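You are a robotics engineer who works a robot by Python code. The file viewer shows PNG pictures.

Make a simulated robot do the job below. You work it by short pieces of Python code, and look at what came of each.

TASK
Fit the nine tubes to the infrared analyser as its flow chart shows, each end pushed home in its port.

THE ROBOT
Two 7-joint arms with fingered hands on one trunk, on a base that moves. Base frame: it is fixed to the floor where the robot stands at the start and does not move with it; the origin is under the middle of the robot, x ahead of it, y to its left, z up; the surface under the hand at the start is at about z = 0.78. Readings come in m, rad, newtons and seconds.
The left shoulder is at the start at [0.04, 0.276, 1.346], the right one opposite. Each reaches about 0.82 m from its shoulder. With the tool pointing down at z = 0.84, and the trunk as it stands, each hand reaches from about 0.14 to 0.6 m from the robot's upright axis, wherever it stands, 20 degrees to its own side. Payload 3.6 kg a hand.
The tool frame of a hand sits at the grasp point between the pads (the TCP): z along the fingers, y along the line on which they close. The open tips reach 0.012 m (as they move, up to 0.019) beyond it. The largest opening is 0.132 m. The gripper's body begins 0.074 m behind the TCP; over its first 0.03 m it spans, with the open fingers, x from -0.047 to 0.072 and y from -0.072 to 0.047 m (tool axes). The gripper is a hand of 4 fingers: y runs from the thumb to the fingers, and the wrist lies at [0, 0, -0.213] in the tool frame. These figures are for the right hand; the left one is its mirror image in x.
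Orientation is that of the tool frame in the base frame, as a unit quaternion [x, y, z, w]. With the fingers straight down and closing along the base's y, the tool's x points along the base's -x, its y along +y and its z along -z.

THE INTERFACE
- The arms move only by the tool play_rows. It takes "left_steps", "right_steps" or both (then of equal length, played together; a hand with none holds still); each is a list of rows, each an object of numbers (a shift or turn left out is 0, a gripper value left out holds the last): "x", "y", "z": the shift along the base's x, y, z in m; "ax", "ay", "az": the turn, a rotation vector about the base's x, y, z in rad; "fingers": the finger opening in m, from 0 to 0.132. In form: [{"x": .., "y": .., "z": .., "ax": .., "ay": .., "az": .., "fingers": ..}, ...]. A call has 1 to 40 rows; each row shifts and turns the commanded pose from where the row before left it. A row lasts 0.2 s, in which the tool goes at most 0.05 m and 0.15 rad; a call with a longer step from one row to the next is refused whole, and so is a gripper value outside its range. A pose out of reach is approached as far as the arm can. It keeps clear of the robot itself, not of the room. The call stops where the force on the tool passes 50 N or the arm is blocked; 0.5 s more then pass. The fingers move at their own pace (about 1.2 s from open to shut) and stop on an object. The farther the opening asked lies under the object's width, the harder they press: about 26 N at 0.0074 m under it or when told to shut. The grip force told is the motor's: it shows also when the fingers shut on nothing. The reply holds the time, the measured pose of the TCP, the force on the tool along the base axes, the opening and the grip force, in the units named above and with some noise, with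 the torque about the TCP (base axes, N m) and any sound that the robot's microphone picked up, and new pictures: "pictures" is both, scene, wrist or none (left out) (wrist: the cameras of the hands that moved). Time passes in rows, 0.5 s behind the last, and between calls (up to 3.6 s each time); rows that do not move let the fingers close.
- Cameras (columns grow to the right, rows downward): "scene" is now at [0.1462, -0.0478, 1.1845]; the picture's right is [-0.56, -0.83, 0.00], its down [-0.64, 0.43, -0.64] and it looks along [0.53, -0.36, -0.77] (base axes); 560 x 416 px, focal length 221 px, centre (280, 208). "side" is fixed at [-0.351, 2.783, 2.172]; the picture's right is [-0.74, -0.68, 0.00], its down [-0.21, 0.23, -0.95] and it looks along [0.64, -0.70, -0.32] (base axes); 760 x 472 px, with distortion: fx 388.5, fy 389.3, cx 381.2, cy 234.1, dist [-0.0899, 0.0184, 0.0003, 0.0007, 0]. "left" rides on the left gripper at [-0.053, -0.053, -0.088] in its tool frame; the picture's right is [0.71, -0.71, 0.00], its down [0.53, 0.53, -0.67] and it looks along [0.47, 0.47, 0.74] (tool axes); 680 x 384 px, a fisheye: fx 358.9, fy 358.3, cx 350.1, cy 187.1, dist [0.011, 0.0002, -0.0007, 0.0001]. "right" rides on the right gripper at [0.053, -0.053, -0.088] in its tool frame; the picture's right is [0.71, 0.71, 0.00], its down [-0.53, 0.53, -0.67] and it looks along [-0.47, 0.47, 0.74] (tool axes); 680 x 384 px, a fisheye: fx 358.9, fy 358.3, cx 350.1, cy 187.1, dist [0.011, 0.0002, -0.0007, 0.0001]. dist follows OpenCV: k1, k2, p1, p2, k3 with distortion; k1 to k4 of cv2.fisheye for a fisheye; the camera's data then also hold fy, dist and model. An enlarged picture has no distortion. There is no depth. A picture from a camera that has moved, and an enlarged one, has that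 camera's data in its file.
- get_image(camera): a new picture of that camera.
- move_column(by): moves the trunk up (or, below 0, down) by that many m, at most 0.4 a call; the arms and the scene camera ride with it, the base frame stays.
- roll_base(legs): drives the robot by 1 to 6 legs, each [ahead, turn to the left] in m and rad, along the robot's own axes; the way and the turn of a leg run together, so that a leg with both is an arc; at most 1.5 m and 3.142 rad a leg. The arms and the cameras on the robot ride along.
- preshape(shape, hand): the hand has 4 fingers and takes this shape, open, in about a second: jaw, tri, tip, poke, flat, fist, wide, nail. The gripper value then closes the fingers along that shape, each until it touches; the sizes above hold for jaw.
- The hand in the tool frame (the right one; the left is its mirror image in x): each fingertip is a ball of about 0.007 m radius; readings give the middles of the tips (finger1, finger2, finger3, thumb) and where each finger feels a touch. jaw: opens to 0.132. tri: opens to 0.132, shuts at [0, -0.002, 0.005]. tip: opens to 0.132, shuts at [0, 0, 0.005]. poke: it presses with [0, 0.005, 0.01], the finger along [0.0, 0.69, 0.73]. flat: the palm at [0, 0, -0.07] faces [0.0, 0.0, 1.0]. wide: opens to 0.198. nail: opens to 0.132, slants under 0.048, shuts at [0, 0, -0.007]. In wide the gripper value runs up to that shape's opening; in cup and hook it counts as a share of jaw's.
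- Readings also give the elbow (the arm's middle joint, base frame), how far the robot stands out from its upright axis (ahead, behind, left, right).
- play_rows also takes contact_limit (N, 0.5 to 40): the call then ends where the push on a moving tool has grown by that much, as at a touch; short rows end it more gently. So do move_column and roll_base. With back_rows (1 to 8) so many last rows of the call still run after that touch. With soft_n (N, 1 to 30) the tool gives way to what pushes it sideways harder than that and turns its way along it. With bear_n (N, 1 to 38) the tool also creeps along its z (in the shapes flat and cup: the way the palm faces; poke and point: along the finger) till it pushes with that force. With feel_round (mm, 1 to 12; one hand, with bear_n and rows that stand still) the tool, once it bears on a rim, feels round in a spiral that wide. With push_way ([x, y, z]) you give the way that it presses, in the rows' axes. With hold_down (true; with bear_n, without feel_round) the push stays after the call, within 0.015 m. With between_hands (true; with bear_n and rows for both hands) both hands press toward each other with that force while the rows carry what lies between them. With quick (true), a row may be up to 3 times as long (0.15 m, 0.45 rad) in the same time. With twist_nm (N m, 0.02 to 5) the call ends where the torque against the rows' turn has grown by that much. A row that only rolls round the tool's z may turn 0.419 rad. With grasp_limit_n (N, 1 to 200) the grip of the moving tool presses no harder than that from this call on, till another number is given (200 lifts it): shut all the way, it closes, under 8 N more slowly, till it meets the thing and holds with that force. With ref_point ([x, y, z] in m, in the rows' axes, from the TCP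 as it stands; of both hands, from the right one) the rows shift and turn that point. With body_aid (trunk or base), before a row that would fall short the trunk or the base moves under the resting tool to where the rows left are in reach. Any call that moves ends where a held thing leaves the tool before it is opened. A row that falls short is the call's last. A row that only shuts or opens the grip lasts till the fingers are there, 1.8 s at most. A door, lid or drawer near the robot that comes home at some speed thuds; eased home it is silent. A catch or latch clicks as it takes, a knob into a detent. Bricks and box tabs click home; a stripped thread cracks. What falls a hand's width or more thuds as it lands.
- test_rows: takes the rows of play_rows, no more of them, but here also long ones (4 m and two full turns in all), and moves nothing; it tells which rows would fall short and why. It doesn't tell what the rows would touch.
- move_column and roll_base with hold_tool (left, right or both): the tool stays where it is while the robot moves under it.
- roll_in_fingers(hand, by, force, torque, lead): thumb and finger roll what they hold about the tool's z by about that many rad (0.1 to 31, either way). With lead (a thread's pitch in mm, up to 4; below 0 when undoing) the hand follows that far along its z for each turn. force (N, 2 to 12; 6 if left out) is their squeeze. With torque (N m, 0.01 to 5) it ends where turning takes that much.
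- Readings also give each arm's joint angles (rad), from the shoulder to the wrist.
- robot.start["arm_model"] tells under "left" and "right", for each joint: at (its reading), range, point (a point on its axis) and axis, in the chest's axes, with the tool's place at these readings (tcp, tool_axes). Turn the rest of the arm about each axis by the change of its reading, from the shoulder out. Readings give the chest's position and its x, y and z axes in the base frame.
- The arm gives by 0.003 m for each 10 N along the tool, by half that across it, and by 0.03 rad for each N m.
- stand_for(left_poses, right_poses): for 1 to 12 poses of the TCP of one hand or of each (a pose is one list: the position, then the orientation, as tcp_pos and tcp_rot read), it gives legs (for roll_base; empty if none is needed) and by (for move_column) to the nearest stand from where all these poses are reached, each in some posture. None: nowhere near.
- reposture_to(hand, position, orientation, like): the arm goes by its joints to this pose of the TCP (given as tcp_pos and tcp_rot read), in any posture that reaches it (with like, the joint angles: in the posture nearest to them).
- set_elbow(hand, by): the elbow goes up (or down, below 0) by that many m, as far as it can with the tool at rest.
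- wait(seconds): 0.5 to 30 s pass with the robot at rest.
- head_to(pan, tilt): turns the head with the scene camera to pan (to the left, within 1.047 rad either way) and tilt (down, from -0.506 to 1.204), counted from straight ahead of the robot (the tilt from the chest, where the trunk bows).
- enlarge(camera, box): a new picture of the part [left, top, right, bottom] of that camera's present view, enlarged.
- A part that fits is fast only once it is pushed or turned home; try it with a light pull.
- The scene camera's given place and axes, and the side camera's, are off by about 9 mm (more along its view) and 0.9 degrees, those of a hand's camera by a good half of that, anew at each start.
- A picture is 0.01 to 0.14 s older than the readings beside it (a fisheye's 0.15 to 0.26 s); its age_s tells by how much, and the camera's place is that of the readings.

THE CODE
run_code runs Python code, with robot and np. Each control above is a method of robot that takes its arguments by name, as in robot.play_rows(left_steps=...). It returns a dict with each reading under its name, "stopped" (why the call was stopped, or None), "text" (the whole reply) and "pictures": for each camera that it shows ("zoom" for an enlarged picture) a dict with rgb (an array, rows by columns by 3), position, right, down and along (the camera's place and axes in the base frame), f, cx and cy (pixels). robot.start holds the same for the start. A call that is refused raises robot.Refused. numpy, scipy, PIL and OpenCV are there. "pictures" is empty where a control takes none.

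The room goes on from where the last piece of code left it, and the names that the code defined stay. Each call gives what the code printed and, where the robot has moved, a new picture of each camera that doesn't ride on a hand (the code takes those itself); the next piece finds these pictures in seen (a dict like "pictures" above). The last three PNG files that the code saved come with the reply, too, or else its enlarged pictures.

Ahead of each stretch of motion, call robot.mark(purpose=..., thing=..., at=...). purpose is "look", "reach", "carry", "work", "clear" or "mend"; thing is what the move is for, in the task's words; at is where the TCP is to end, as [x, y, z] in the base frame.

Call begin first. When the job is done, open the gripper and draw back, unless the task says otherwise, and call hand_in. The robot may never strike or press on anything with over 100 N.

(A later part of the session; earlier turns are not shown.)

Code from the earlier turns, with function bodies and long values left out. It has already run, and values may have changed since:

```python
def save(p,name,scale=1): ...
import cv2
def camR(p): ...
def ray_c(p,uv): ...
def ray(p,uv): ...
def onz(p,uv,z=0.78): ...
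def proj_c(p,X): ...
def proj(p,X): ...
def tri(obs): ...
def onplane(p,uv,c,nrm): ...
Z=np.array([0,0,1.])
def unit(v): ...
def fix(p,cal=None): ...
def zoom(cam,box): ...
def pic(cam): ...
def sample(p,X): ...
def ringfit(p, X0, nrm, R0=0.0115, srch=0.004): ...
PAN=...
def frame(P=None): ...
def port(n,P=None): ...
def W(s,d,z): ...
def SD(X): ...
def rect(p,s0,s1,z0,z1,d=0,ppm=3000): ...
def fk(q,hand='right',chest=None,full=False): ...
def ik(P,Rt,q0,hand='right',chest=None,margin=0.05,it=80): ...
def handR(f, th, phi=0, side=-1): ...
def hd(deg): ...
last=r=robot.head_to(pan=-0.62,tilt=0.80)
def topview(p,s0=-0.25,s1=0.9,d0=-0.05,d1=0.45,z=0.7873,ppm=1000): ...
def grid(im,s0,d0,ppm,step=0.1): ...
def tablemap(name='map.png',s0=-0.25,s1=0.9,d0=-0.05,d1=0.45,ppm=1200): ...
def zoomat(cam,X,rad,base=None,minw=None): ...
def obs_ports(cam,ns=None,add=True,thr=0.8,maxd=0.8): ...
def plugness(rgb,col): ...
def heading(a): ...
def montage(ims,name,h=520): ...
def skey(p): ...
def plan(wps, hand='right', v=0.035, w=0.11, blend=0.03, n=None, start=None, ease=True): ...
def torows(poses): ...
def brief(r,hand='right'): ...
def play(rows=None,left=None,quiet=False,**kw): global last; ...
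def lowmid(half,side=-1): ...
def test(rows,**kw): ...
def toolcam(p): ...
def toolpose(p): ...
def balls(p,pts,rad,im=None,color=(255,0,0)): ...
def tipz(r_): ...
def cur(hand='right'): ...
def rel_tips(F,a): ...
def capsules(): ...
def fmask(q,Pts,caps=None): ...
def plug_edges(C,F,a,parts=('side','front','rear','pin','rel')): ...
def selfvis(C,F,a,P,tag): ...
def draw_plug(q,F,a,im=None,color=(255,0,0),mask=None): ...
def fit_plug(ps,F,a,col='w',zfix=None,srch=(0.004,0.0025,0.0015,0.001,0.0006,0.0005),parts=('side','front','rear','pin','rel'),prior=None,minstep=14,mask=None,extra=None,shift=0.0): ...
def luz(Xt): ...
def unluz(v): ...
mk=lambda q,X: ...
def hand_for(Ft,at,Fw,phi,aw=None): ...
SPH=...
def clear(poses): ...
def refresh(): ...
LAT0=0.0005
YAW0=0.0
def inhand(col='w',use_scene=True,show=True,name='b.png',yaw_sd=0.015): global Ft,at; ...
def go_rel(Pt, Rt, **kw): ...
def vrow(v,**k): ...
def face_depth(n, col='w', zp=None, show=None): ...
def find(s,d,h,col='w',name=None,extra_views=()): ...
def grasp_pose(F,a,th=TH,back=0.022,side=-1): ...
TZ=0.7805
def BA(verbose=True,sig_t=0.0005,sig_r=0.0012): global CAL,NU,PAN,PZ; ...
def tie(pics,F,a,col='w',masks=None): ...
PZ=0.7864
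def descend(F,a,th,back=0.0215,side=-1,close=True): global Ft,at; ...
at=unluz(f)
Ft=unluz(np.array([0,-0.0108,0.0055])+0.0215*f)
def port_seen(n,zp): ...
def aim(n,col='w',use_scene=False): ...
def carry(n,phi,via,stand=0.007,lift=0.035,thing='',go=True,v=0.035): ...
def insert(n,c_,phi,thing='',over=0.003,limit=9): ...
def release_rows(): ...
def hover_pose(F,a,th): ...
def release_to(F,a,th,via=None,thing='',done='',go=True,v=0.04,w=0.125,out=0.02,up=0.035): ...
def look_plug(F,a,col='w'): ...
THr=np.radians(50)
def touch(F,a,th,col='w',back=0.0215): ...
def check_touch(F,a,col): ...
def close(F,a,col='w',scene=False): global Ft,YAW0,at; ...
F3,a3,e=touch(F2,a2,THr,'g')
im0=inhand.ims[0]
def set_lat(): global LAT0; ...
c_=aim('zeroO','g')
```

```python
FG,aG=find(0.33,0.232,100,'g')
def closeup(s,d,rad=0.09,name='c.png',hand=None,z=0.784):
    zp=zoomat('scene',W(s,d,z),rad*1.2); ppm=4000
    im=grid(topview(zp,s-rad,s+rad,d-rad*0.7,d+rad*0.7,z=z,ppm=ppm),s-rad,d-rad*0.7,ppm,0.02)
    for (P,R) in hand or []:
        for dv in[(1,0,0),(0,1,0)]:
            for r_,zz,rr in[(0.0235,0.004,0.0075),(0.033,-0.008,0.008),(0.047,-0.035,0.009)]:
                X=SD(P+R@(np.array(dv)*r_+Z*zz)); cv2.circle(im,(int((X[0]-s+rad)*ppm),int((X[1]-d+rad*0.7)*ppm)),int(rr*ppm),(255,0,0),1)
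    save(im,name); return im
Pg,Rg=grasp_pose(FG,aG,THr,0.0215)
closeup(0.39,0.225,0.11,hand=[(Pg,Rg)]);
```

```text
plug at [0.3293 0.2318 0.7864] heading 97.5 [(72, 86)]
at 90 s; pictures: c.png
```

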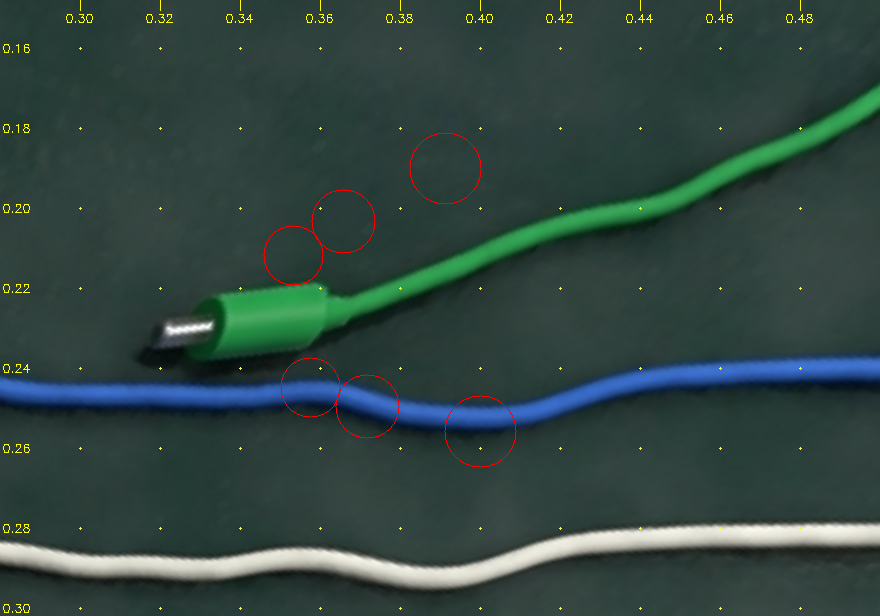

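```python
aB=hd(103); FB=W(0.392,0.2135,PZ)+aB*0.0215   # a stand-in plug pose for the touch-down spot
def hover_pose(F,a,th,back=0.02):
    Pg,Rg=grasp_pose(F,a,th,0.0215); Pg[2]=TZ+0.0218; return Pg-Rg[:,2]*HB+Z*(0.021-HB*np.cos(th)),Rg
HB=0.0
ok=release_to(FB,aB,THr,via=[(W(0.50,0.16,0.89),handR(hd(45),THr),None)],thing='green tube, second end',done='green tube end in ZERO OUT')
HB=0.02
if ok:
    FG,aG=find(0.33,0.232,98,'g')
    Pb,Rb=grasp_pose(FB,aB,THr,0.0215)
    closeup(0.39,0.225,0.11,hand=[(Pb,Rb)]); save(pic('right'),'a.png',1.5)
```

```text
23 ('panel', (0.032, 'kn3', 0), 'table', (0.032, 'kn0', 19)) every row is in reach
t 91.5 stop None sdz [0.5864 0.0346 0.8487] F [-0.2, -0.1, 1.0] T [0.0, 0.0, -0.03] gap 0.0293 grip 0.1 q [1.007, 1.37, -2.161, 1.534, -0.354, -0.723, -0.166]
["right joints allow a turn about the tool's z of: [6.283, -3.142]"]
t 95.8 stop None sdz [0.3907 0.2145 0.8251] F [-0.2, 0.2, -0.1] T [0.01, -0.01, -0.05] gap 0.0293 grip 0.1 q [1.035, 1.232, -2.307, 1.335, -2.861, -0.955, 1.14]
["right joints allow a turn about the tool's z of: [1.92, -4.014]"]
[[0.0213, -0.0007, 0.0049], [0.0002, 0.0209, 0.0047], [-0.0212, -0.0004, 0.0051], [0.0001, -0.0212, 0.005]]
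plug at [0.3292 0.232  0.7864] heading 97.4 [(69, 86)]
at 96 s; pictures: scene, side, c.png, a.png
```

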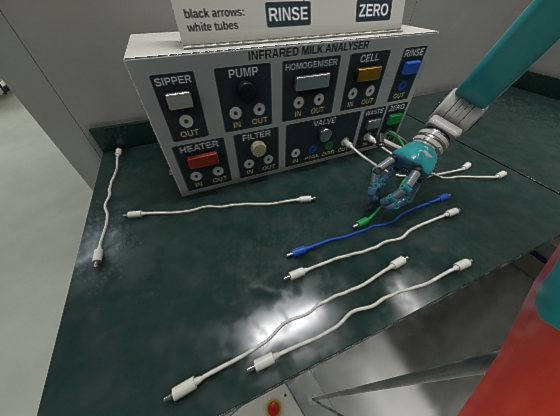

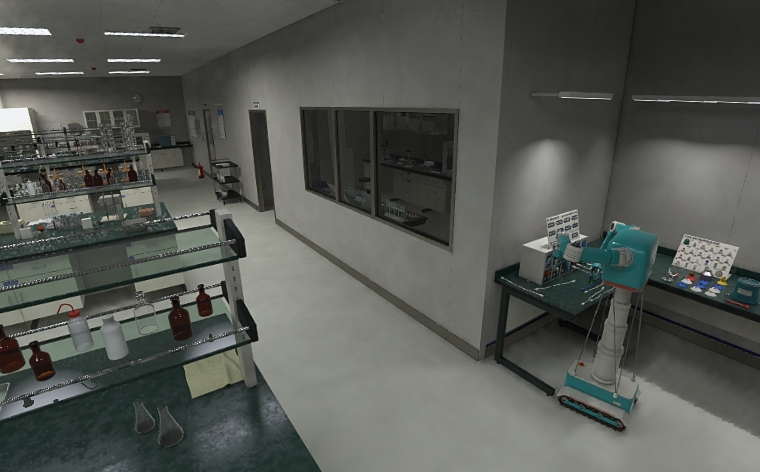

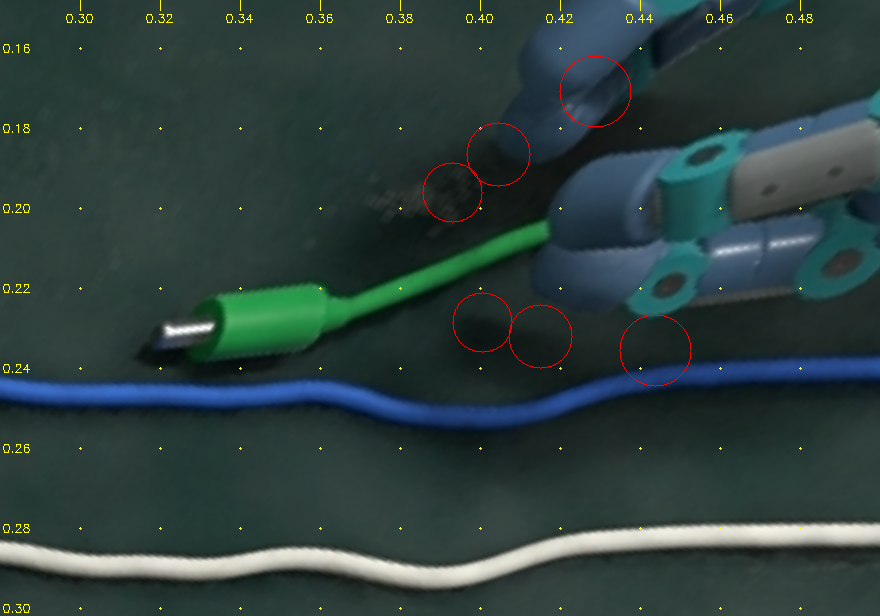

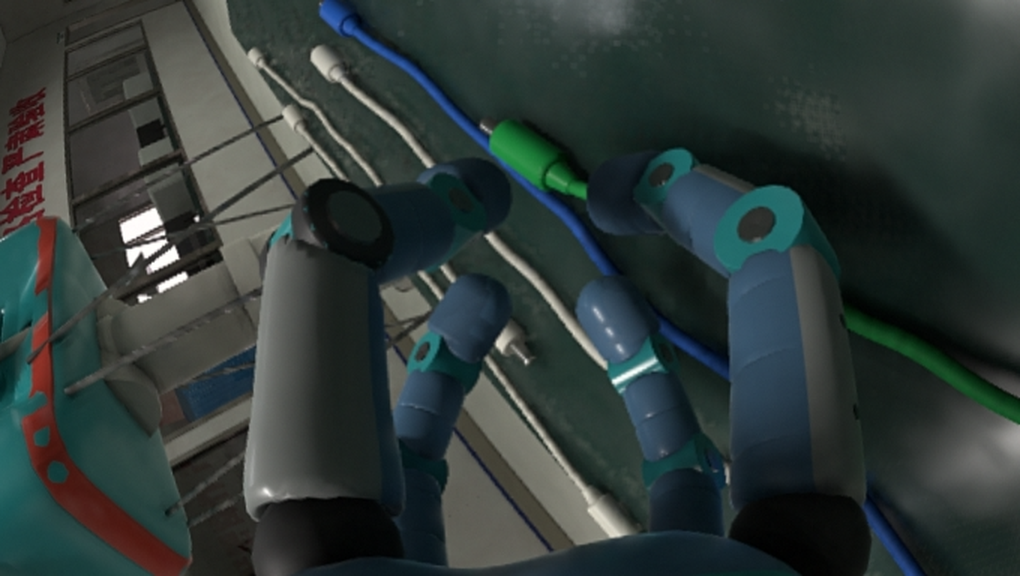

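```python
F2,a2=look_plug(FG,aG,'g')
Pb[2]=TZ+0.0225; Pg,Rg=grasp_pose(F2,a2,THr,0.0215); Pg[2]=TZ+0.0225
poses=plan([(Pb,Rb,None),(Pg-a2*0.014,Rg,None),(Pg,Rg,None),(Pg-Z*0.004,Rg,None)],v=0.006,blend=0.003,ease=False)
rows=torows(poses); t=test(rows); print(len(rows),t)
if t.startswith('every'):
    robot.mark(purpose='reach',thing='green tube, second end',at=Pg.tolist())
    r=play(rows,contact_limit=3)
    F3,a3,e=check_touch(F2,a2,'g'); print(SD(Pg)); closeup(0.37,0.225,0.11)
```

```text
hand cam: diff [-2.6695  0.0587 -0.8315] heading 95.9 (was 97.4) [(79, 82)]
12 every row is in reach
t 98.1 stop stopped in row 8 (right hand): the force on the tool changed by as much as was asked; the commanded pose now lies on the row's line, as far along as the tool got sdz [0.3754 0.221  0.802 ] F [-1.2, 0.6, 3.1] T [-0.01, 0.02, -0.04] gap 0.0285 grip 0.1 q [0.967, 1.206, -2.264, 1.358, -2.782, -0.871, 1.096]
['right_touch: [[0.0253, 0.0041, 0.0088], [0.0032, 0.0251, 0.0084], -, -]', "right joints allow a turn about the tool's z of: [2.094, -4.014]", "stopped in row 8 (right hand): the force on the tool changed by as much as was asked; the commanded pose now lies on the row's line, as far along as the tool got"]
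face from pinch (along,left,up) [51.8202  7.8966 -2.5106] yaw -4.0 [(34, 36)] tcp z 0.8023
[0.3465 0.2299 0.803 ]
at 98 s; pictures: scene, side, b.png, c.png
```

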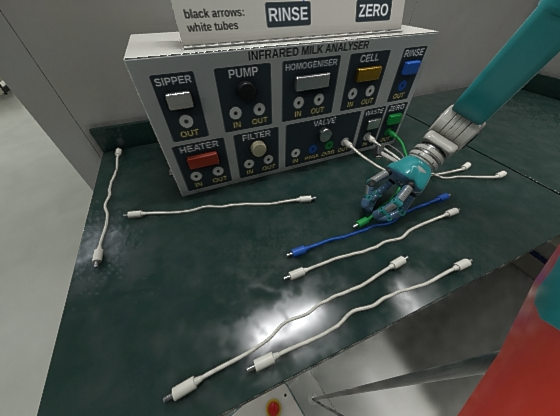

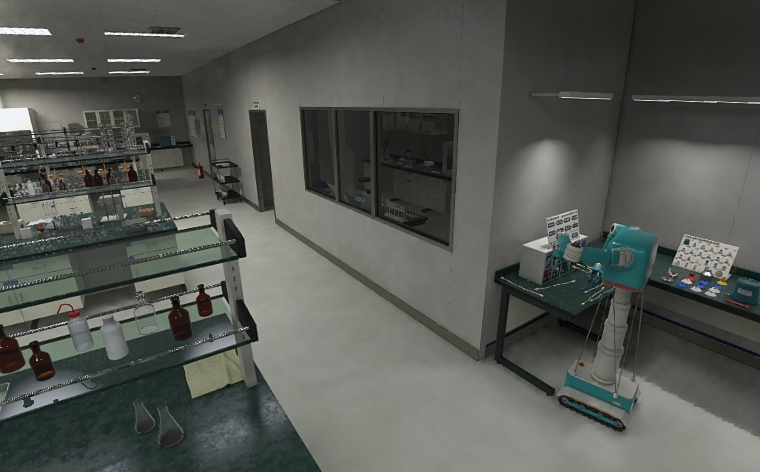

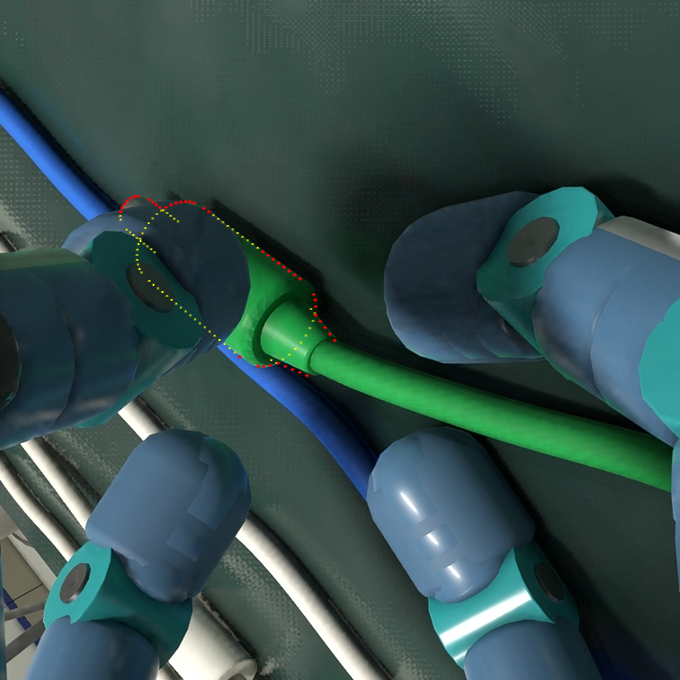

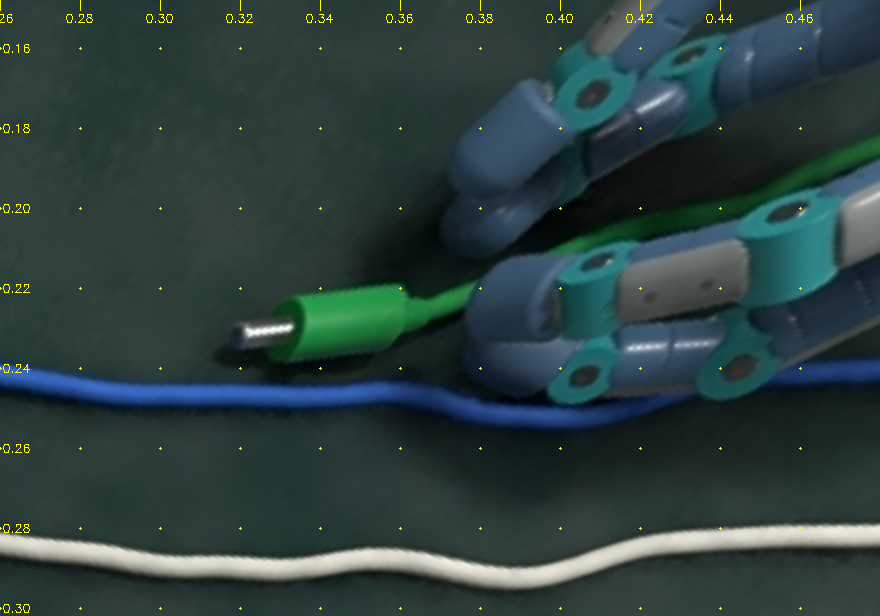

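```python
P,R=cur(); Pg,Rg=grasp_pose(F3,a3,THr,0.0205); Pg[2]=P[2]+0.0012
poses=plan([(P+Z*0.0012+a3*0.002,None,None),(Pg-a3*0.012,Rg,None),(Pg,Rg,None),(Pg-Z*0.004,Rg,None)],v=0.006,blend=0.003,ease=False)
r=play(torows(poses),contact_limit=3)
F3,a3,e=check_touch(F3,a3,'g'); closeup(0.37,0.225,0.11);
```

```text
t 99.2 stop stopped in row 3 (right hand): the force on the tool changed by as much as was asked; the commanded pose now lies on the row's line, as far along as the tool got sdz [0.371  0.223  0.8022] F [-0.4, -0.6, 5.0] T [-0.03, 0.0, 0.04] gap 0.0291 grip 0.1 q [0.967, 1.218, -2.257, 1.393, -2.766, -0.838, 1.091]
['right_touch: [[0.0269, 0.0043, 0.0085], [0.0041, 0.0268, 0.0084], -, -]', "right joints allow a turn about the tool's z of: [2.094, -4.014]", "stopped in row 3 (right hand): the force on the tool changed by as much as was asked; the commanded pose now lies on the row's line, as far along as the tool got"]
face from pinch (along,left,up) [47.5999  5.9184 -3.6478] yaw -1.2 [(39, 39)] tcp z 0.8023
at 99 s; pictures: scene, side, b.png, c.png
```

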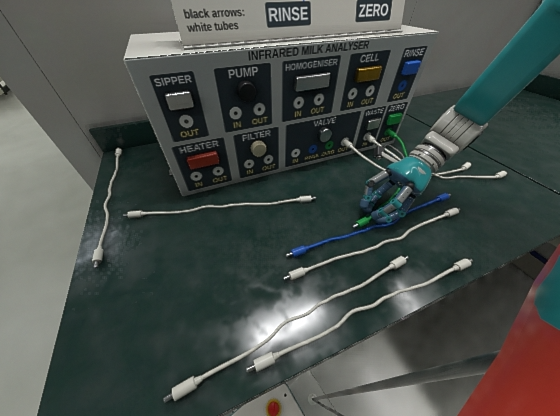

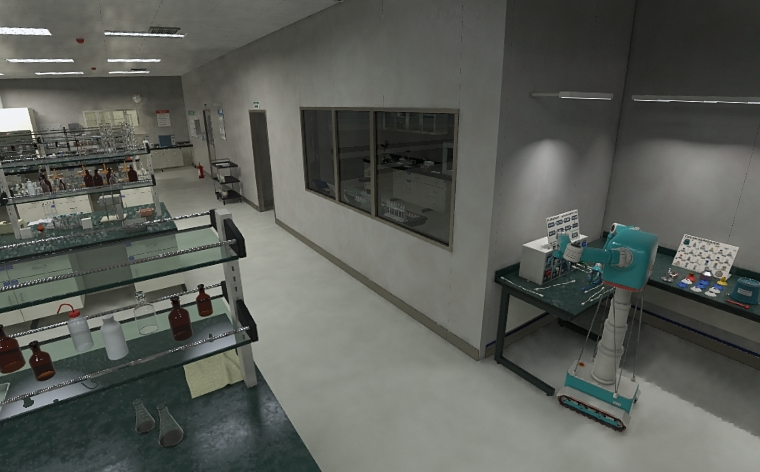

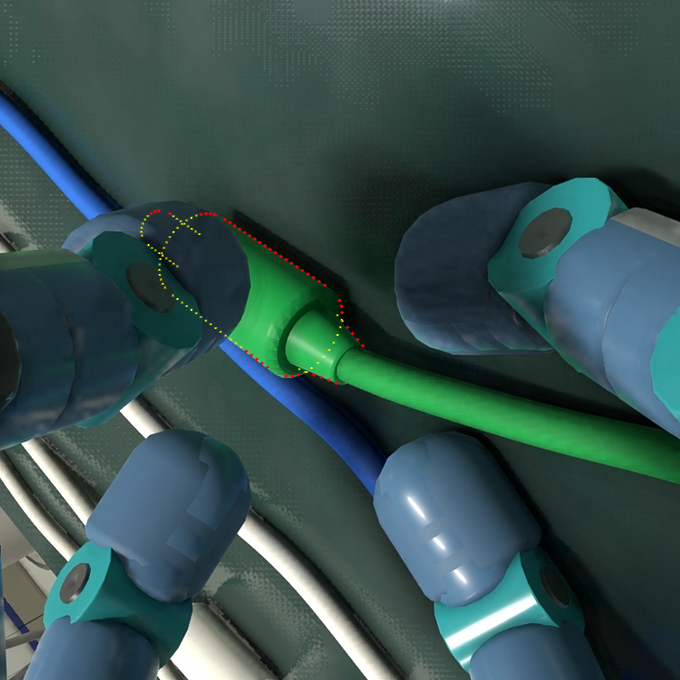

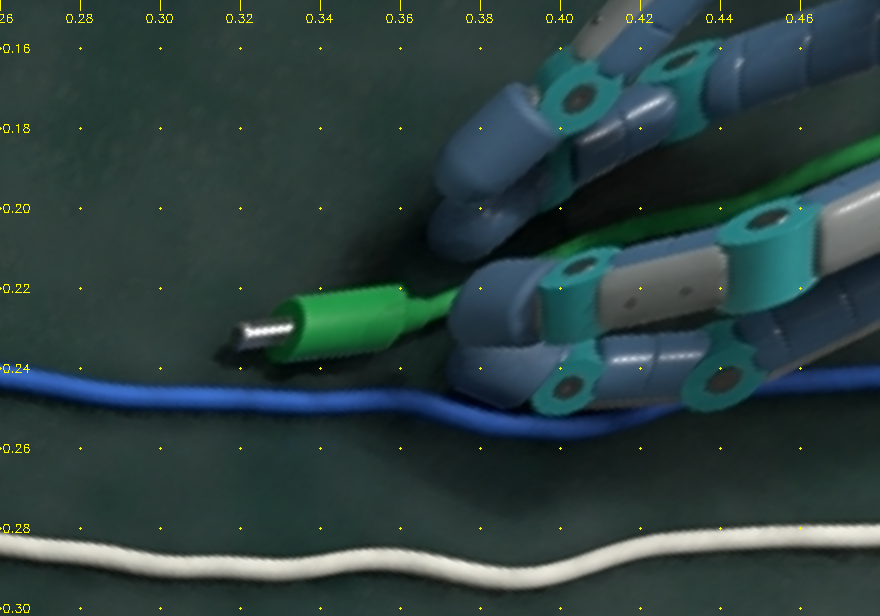

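```python
P,R=cur(); Pg,Rg=grasp_pose(F3,a3,THr,0.0205); Pg[2]=P[2]+0.0028
poses=plan([(P+Z*0.0028,None,None),(Pg-a3*0.012,Rg,None),(Pg,Rg,None),(Pg-Z*0.005,Rg,None)],v=0.005,blend=0.001,ease=False)
r=play([vrow(Z*0.0028)]+torows(plan([(Pg-a3*0.012,Rg,None),(Pg,Rg,None),(Pg-Z*0.005,Rg,None)],start=(P+Z*0.0028,R),v=0.005,blend=0.001,ease=False)),contact_limit=6)
F3,a3,e=check_touch(F3,a3,'g'); closeup(0.37,0.225,0.11);
```

```text
t 101.1 stop None sdz [0.3461 0.2289 0.8012] F [1.2, -0.9, 5.2] T [-0.1, 0.04, -0.01] gap 0.0288 grip 0.0 q [0.967, 1.22, -2.232, 1.484, -2.724, -0.744, 1.065]
['right_touch: [[0.0249, 0.0047, 0.0088], [0.004, 0.0249, 0.0097], -, -]', "right joints allow a turn about the tool's z of: [2.094, -4.014]"]
face from pinch (along,left,up) [20.8712  0.4238 -4.248 ] yaw 1.4 [(52, 53)] tcp z 0.8018
at 101 s; pictures: scene, side, b.png, c.png
```

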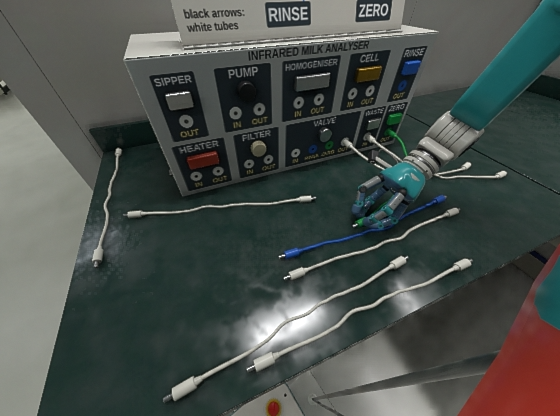

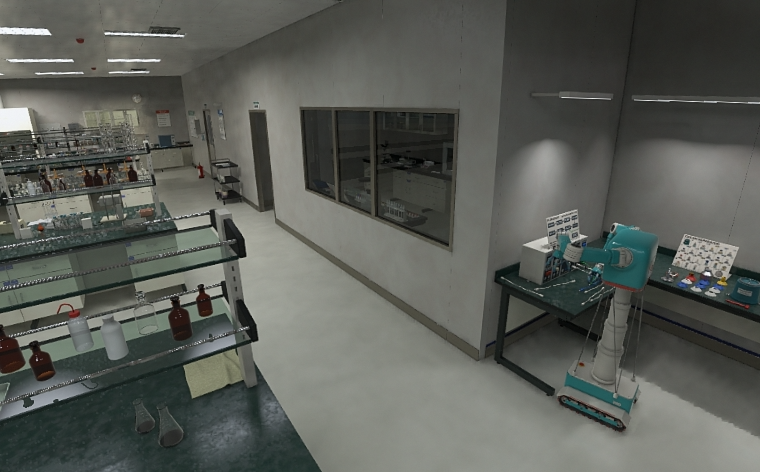

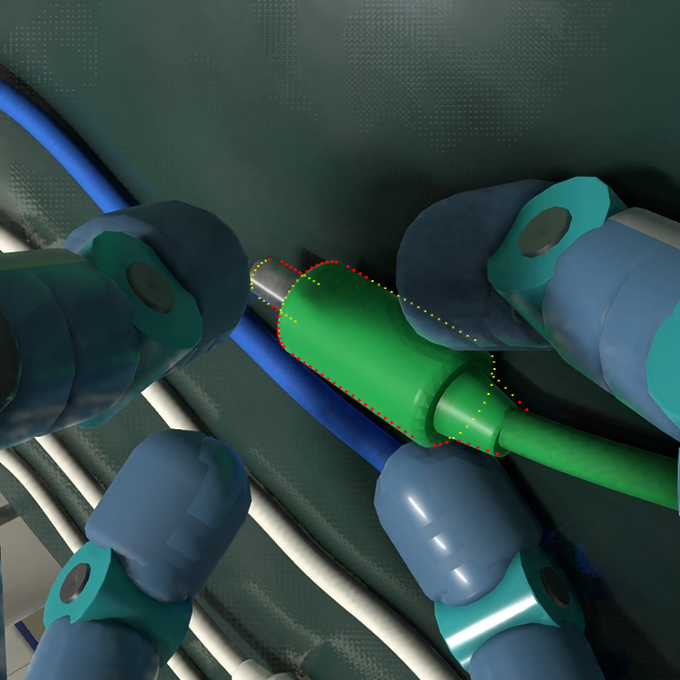

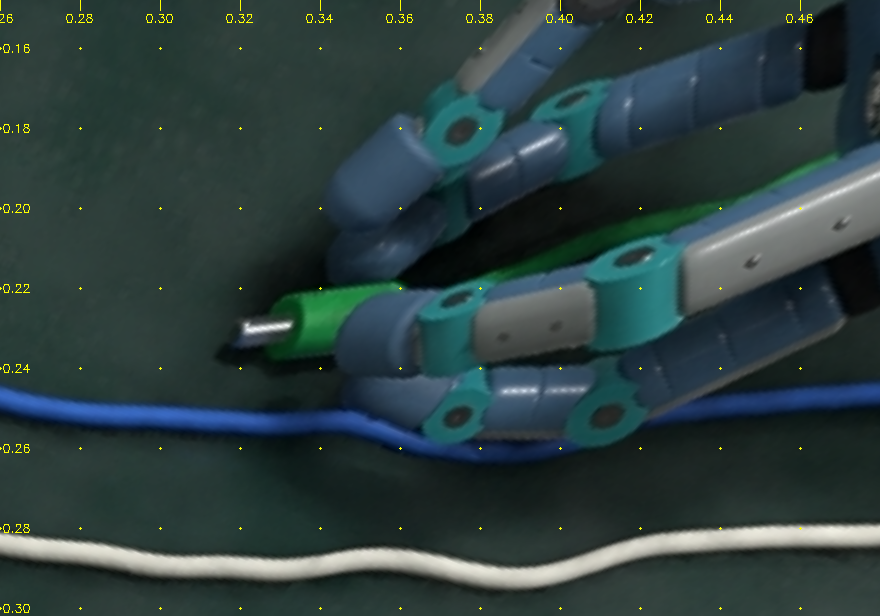

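```python
def close(F,a,col='w',scene=False):
    global Ft,at,YAW0
    P,R=last['campose']; at=R.T@a; Ft=R.T@(F+Z*0.004-P); v=luz(Ft); v[0]=0.0008; Ft=unluz(v)
    r=play([dict(fingers=0.0)]); print(r['right_fingertips']); set_lat()
    YAW0=0.5*luz(at)[0]+0.005
    return inhand(col,use_scene=scene)
F,a,ps=close(F3,a3,'g',True)
DONE=['wasteI','valO','zeroO']
def fingerpts(rs):
    out=[]
    for r_,dv in zip(rs,[(1,0,0),(0,1,0),(-1,0,0),(0,-1,0)]):
        dv=np.array(dv,float); xs=[0.002,0.014,0.0275,0.072]
        t=dv*(r_+0.002)+Z*0.003; dj=dv*np.interp(r_,xs,[0.016,0.0298,0.040,0.0665])+Z*-0.013; mj=dv*np.interp(r_,xs,[0.033,0.042,0.049,0.057])+Z*np.interp(r_,xs,[-0.033,-0.035,-0.037,-0.041]); bj=dv*0.037+Z*-0.08
        for A,B,rad in[(t,dj,0.0077),(dj,mj,0.008),(mj,bj,0.009)]:
            for u in np.linspace(0,1,6): out.append((A+(B-A)*u,rad))
    return out+[(np.array(c_,float),rad) for _,c_,rad in SPH[:5]]
def obst(X):
    s,d,z=SD(X); S=PAN['s']; out=[(d,'panel'),(z-TZ,'table')]
    for sc,hw,zr_ in[(S['sipO'],.021,'zu'),(S['homI']+.025,.037,'zu'),(S['cellI']+.025,.027,'zu'),(S['rinO'],.021,'zu'),(S['heatI']+.025,.032,'zl'),(S['wasteI'],.021,'zl'),(S['zeroO'],.021,'zl')]:
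        out.append((np.linalg.norm([max(0,abs(s-sc)-hw),max(0,d-0.012),max(0,abs(z-PAN[zr_]-0.0395)-0.0125)]),'block'))
    for sc,zr_ in[(S['pumpI']+.025,'zu'),(S['filtI']+.025,'zl'),(S['valR']+.025,'zl')]:
        out.append((np.hypot(max(0,np.hypot(s-sc,z-PAN[zr_]-0.04)-0.0165),max(0,d-0.016)),'knob'))
    for n in DONE:
        ps_,_,pz=SD(port(n)); rr=np.hypot(s-ps_,z-pz); out.append((min(np.hypot(max(0,rr-0.007),max(0,d-0.026)),np.hypot(max(0,rr-0.003),max(0,d-0.065))),n))
    return min(out)
def room(n,phis=range(-50,51,10),creep=3):
    N=frame()[1]; h=luz(at); th=np.arctan2(h[2],h[1])-np.radians(creep); a2=unluz([h[0],np.cos(th),np.sin(th)]); F2=Ft+(a2-at)*0.022
    for ph in phis:
        P,R=hand_for(F2,unit(a2),port(n),np.radians(ph)); o=[]
        for rs,bk in[([0.0142,0.0142,0.006,0.002],0),([0.0165]*4,0.002),([0.021]*4,0.011)]:
            m=min((round((obst(P-N*bk+R@c_)[0]-rad)*1000,1),obst(P-N*bk+R@c_)[1],i//18) for i,(c_,rad) in enumerate(fingerpts(rs))); o.append('%5.1f %-7s f%d'%m)
        print(n,'%4d'%ph,' | '.join(o))
room('valZ')
```

```text
t 103.1 stop None sdz [0.3449 0.2307 0.7999] F [-0.7, -0.1, 0.4] T [0.01, 0.05, 0.01] gap 0.0061 grip 17.9 q [0.962, 1.216, -2.232, 1.482, -2.724, -0.744, 1.063]
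['right_mean force: [-0.21, -0.31, 2.18]', 'right_touch: [[0.0119, 0.0023, 0.0049], [0.0029, 0.0136, 0.0056], -, -]', "right joints allow a turn about the tool's z of: [2.094, -4.014]"]
[[0.0123, -0.0001, 0.0037], [0.0001, 0.0155, 0.0035], [-0.0063, 0.0002, 0.0053], [-0.0009, -0.0005, 0.0028]]
face [ 3.2103  1.7434 22.3573] theta 53.3 yaw 5.0 [(20, 25), (52, 54)] shift [ 1.6196 -0.0746  0.0467]
valZ  -50  -1.9 knob    f3 |  -7.7 knob    f3 |  -2.5 knob    f3
valZ  -40  -1.2 knob    f3 |  -3.8 knob    f3 |   1.1 knob    f3
valZ  -30  -4.4 knob    f2 |  -3.4 knob    f2 |  -0.7 knob    f2
valZ  -20  -6.0 knob    f2 |  -8.0 knob    f2 |  -4.9 knob    f2
valZ  -10  -6.6 knob    f2 |  -8.0 knob    f2 |  -5.9 knob    f2
valZ    0  -6.0 knob    f2 |  -8.0 knob    f2 |  -6.6 knob    f2
valZ   10  -4.8 knob    f2 |  -8.0 knob    f2 |  -5.7 knob    f2
valZ   20  -0.7 knob    f2 |  -5.8 knob    f2 |  -3.9 knob    f2
valZ   30   4.5 panel   f2 |   1.2 panel   f2 |   1.3 knob    f2
valZ   40   4.5 panel   f2 |  -0.1 valO    f3 |  -1.5 valO    f3
valZ   50  -1.5 valO    f3 |  -7.8 valO    f3 |  -8.0 valO    f3
at 103 s; pictures: scene, side, b.png
```

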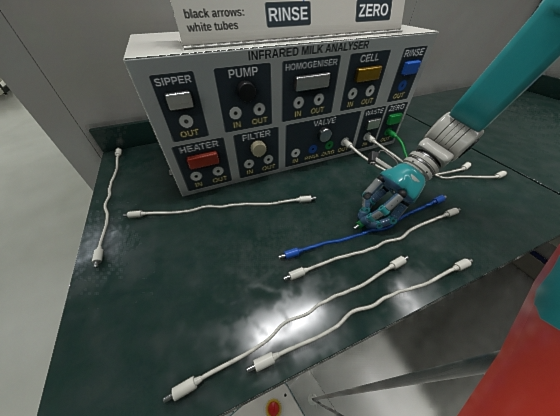

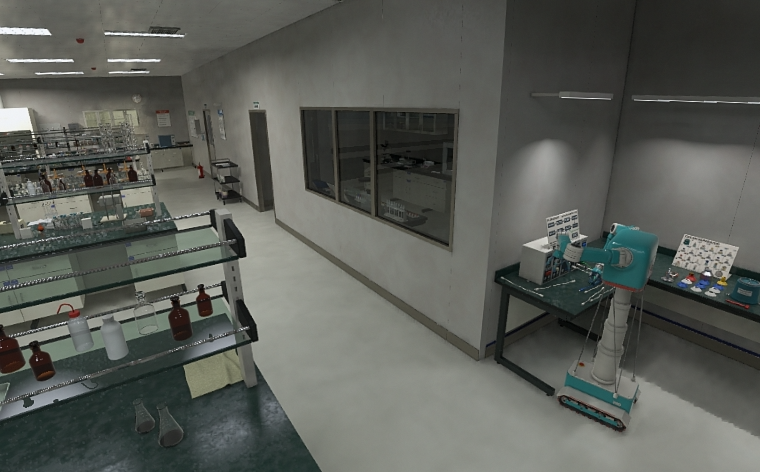

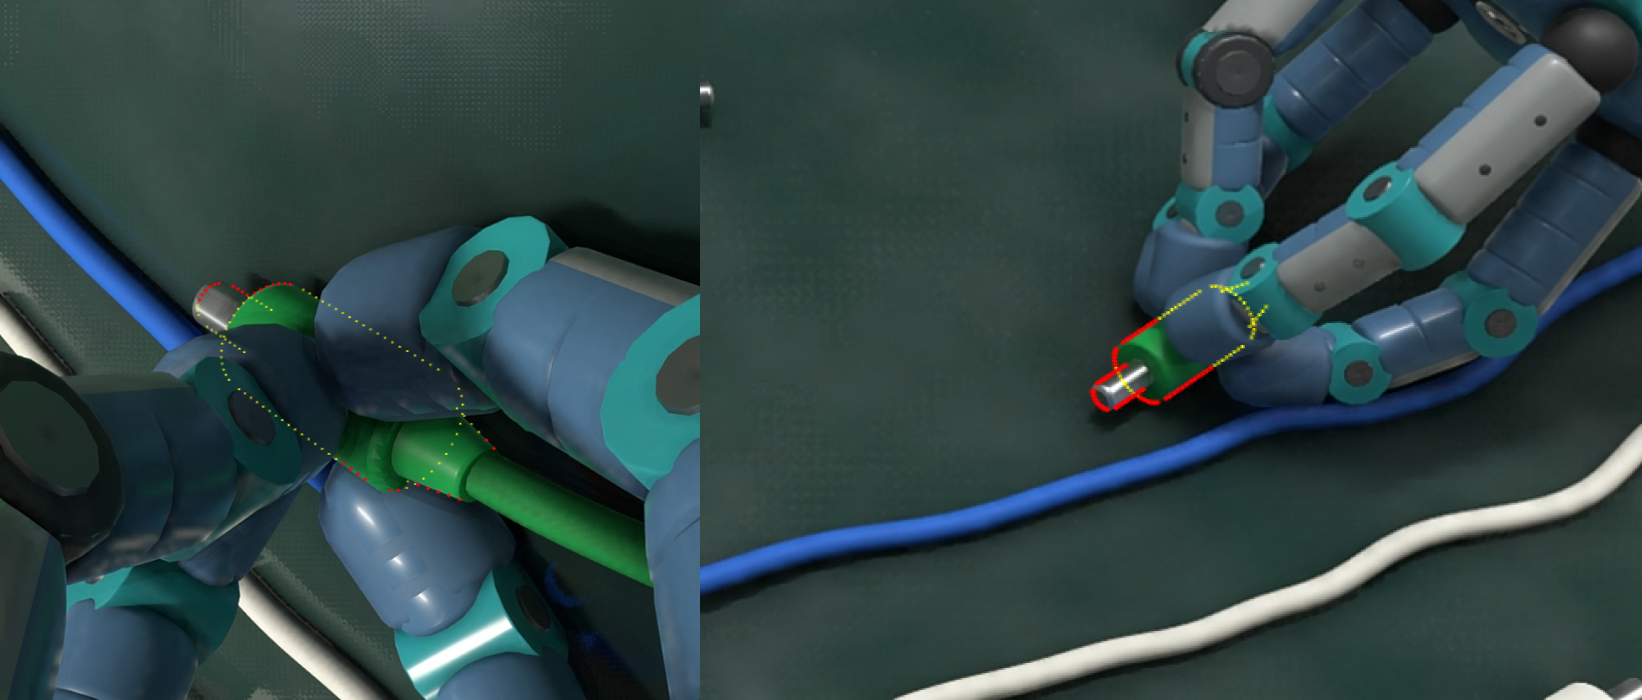

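```python
YAW0=luz(at)[0]
def aim(n,col='w',use_scene=False,yaw_sd=None):
    set_lat()
    F,a,ps=inhand(col,use_scene=use_scene,yaw_sd=yaw_sd or (0.04 if use_scene else 0.02)); c_=port_seen(n,ps[0])
    print('pin tip from port (s,d,z)',(SD(F+a*0.011)-SD(c_))*1000,'yaw %.1f pitch %.1f'%(heading(a),np.degrees(a[2]))); return c_
if carry('valZ',32,[(0.365,0.13,0.85,40,15)],thing='green tube to VALVE ZERO'):
    print(last['right_fingertips']); c_=aim('valZ','g',True)
```

```text
21 ('panel', (0.034, 'kn2', 21), 'table', (0.008, 'kn0', 0)) every row is in reach
t 107.8 stop None sdz [0.4011 0.0385 0.8419] F [0.4, -0.3, -0.6] T [0.04, 0.0, 0.01] gap 0.0061 grip 17.9 q [0.724, 1.306, -1.719, 1.653, -0.853, -0.607, 0.84]
['right_touch: [[0.0109, 0.0026, 0.0056], [0.003, 0.0144, 0.0056], -, -]', "right joints allow a turn about the tool's z of: [5.934, -4.189]"]
[[0.0123, -0.0001, 0.0037], [0.0001, 0.0155, 0.0035], [-0.0063, 0.0002, 0.0053], [-0.0009, -0.0005, 0.0028]]
face [ 3.9307  1.7768 22.6205] theta 52.5 yaw 7.4 [(17, 19), (24, 24)] shift [-1.156  -1.1767  0.2588]
ring [ 0.6007 -1.274   0.292 ] 11.93 0.88
pin tip from port (s,d,z) [-3.1134  7.3156  1.774 ] yaw 1.3 pitch 2.2
at 108 s; pictures: scene, side, b.png
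```

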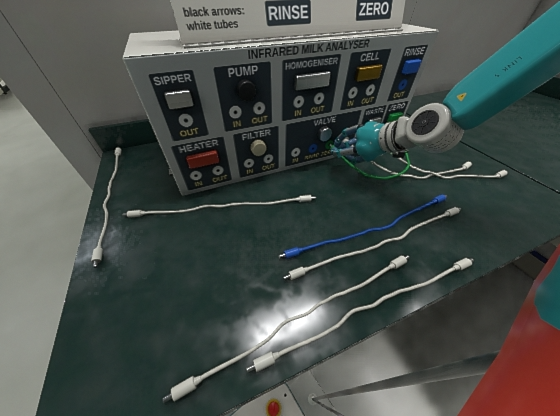

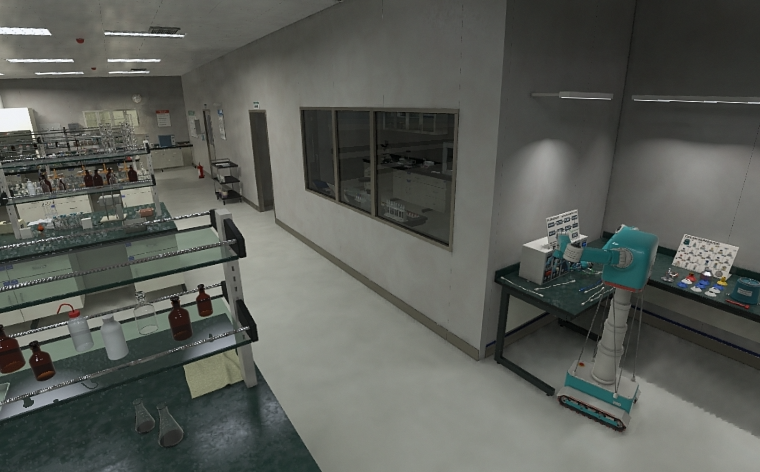

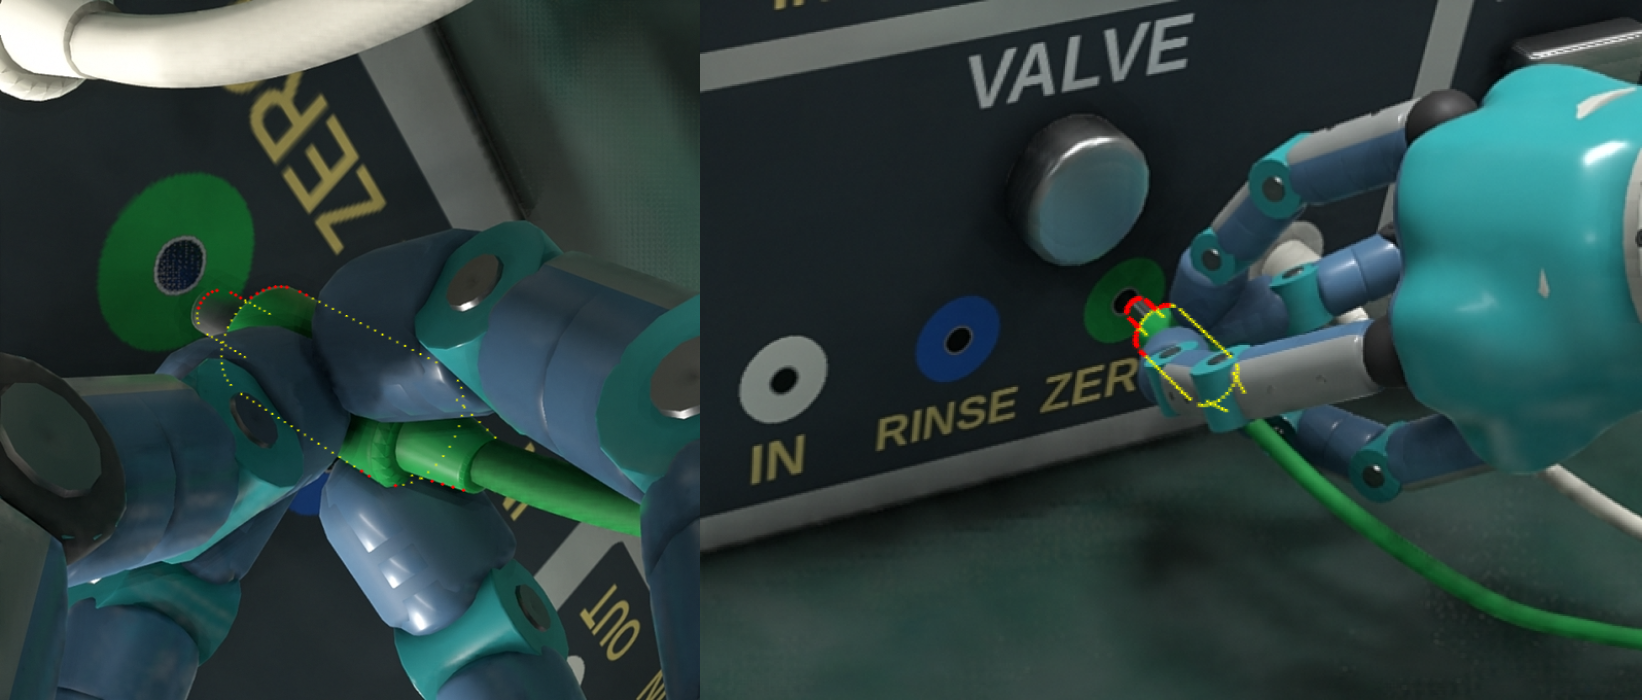

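```python
def aim(n,col='w',use_scene=False,yaw_sd=None):
    set_lat(); N=frame()[1]
    F,a,ps=inhand(col,use_scene=use_scene,yaw_sd=yaw_sd or (0.04 if use_scene else 0.02)); c_=port_seen(n,ps[0]); tip=F+a*0.011; e=tip-c_
    print('pin tip from port (s,d,z)',(SD(tip)-SD(c_))*1000,'yaw %.1f pitch %.1f'%(heading(a),np.degrees(a[2])))
    if use_scene and inhand.inl[1][0]>=18:
        q=fix(ps[1]); uv,R_,inl,cs=ringfit(q,port(n),N,0.0122,0.003)
        if not(inl>0.4 and abs(R_-0.0122)<0.0004): cs=port(n)
        es=tip+fit_plug.sh-cs; rh=unit(tip-fix(ps[0])['position']); rs=unit(tip-q['position'])
        A1=(np.eye(3)-np.outer(rh,rh))/0.0002**2+np.outer(rh,rh)/0.0012**2; A2=(np.eye(3)-np.outer(rs,rs))/0.0004**2
        e2=np.linalg.solve(A1+A2,A1@e+A2@es); c_=tip-e2
        print('with head camera',(SD(tip)-SD(c_))*1000,'miss %.1f'%(1000*np.linalg.norm(np.cross(e2-es,rs))),'ring inl',round(inl,2))
    return c_
import inspect
def inhand(col='w',use_scene=True,show=True,name='b.png',yaw_sd=0.015):
    global Ft,at
    zr=zoom('right',[280,80,480,230]); P,R=toolpose(zr); last['campose']=(P,R)
    caps=capsules(); mk=lambda q,X:fmask(q,X,caps); ps=[zr]
    F0,a0=P+R@Ft,R@at
    if use_scene: ps.append(zoomat('scene',F0-a0*0.01,0.035))
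    def extra(F_,a_):
        Fh=luz(R.T@(F_-P)); ah=luz(R.T@a_); return [((Fh-0.02*ah)[0]-LAT0)/0.0003,(ah[0]-YAW0)/yaw_sd]
    F,a,inl=fit_plug(ps,F0,a0,col=col,mask=mk,shift=0.001,extra=extra,srch=(0.0025,0.0015,0.001,0.0007,0.0005,0.0005))
    Ft,at=R.T@(F-P),R.T@a; h=luz(at); inhand.inl=inl
    print('face',luz(Ft)*1000,'theta %.1f yaw %.1f'%(np.degrees(np.arctan2(h[2],h[1])),np.degrees(h[0])),inl,'shift',fit_plug.sh*1000)
    ims=[draw_plug(fix(p),F+(fit_plug.sh if i else 0),a,mask=mk) for i,p in enumerate(ps)]
    inhand.ims=ims
    if show: montage(ims,name,600)
    return F,a,ps
c_=aim('valZ','g',True)
ok=insert('valZ',c_,32,'green tube end into VALVE ZERO'); print(ok)
if ok: DONE.append('valZ'); tablemap()
```

```text
face [ 3.9389  1.7713 22.6269] theta 52.5 yaw 7.5 [(17, 19), (24, 24)] shift [-1.1588 -1.1787  0.2663]
ring [ 0.5929 -1.3042  0.2848] 11.93 0.89
pin tip from port (s,d,z) [-3.1356  7.3433  1.7733] yaw 1.4 pitch 2.2
with head camera [-2.3345  8.0706  2.0882] miss 0.8 ring inl 0.88
t 109.7 stop stopped in row 7 (right hand): the force on the tool changed by as much as was asked; the commanded pose now lies on the row's line, as far along as the tool got sdz [0.4033 0.0309 0.8384] F [-0.9, 1.0, -0.7] T [0.02, 0.01, 0.01] gap 0.0055 grip 26.1 q [0.75, 1.3, -1.721, 1.635, -0.771, -0.555, 0.81]
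['right_touch: [[0.0107, 0.0028, 0.0069], [0.0032, 0.014, 0.006], -, -]', "right joints allow a turn about the tool's z of: [5.934, -4.189]", "stopped in row 7 (right hand): the force on the tool changed by as much as was asked; the commanded pose now lies on the row's line, as far along as the tool got"]
face from port (s,d,z) [ 0.9048 13.1955 -3.5996] push 1.1
False
at 110 s; pictures: scene, side, b.png, a.png
```

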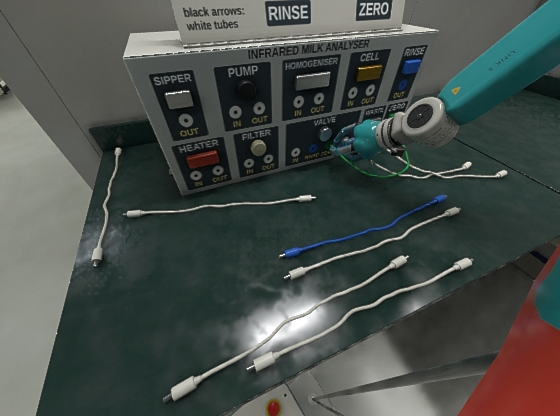

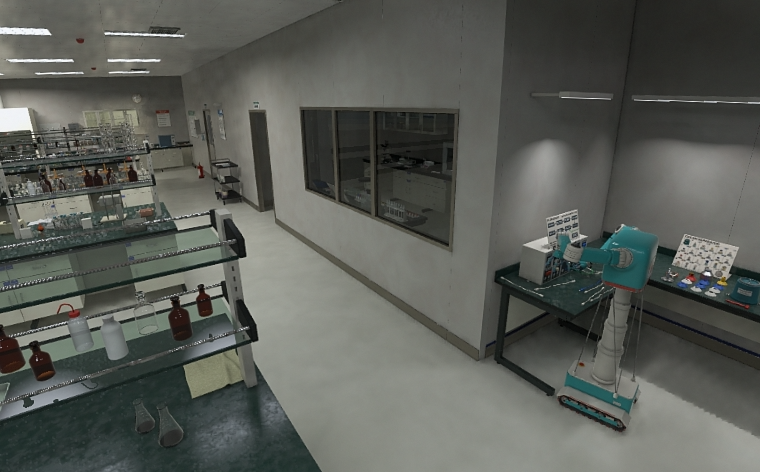

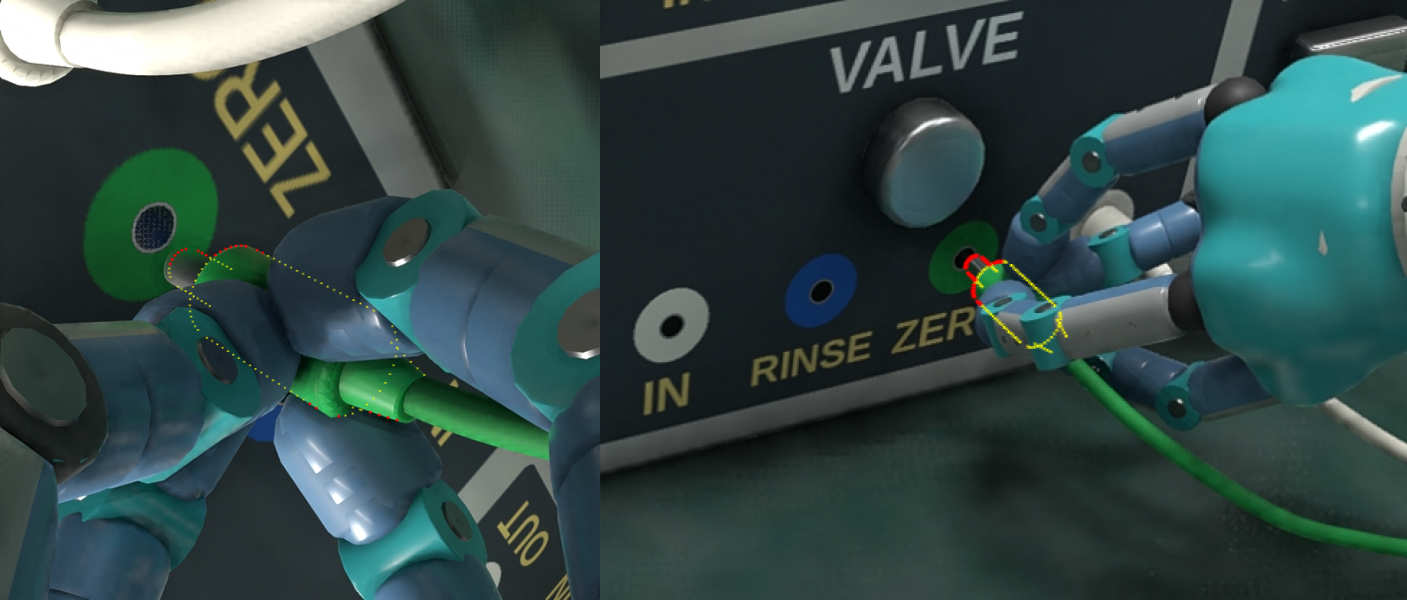

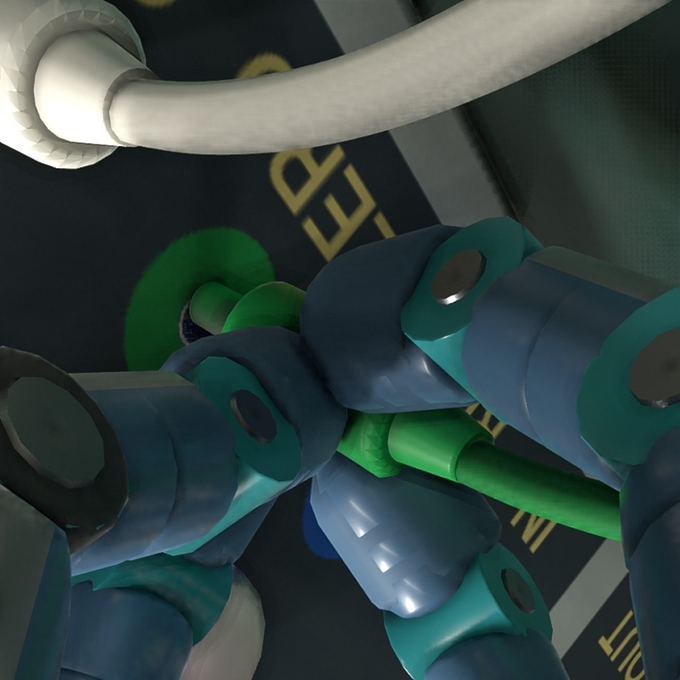

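```python
YAW0=luz(at)[0]
c_=aim('valZ','g',True); print(last['right_fingertips'],last['chest position'])
```

```text
face [ 3.7729  1.7412 21.9391] theta 50.8 yaw 6.1 [(23, 24), (18, 18)] shift [ 0.3105 -0.9448  1.726 ]
ring [-0.2395 -0.     -2.0655] 12.27 0.54
pin tip from port (s,d,z) [ 1.6715  0.2496 -1.692 ] yaw -2.0 pitch 0.1
with head camera [ 1.7129  0.319  -1.7082] miss 0.1 ring inl 0.74
[[0.0122, 0.0, 0.0043], [0.0001, 0.0155, 0.0035], [-0.0063, 0.0002, 0.0053], [-0.0002, 0.0, 0.0017]] [0.0015, -0.0006, 1.2667]
at 110 s; pictures: b.png
```

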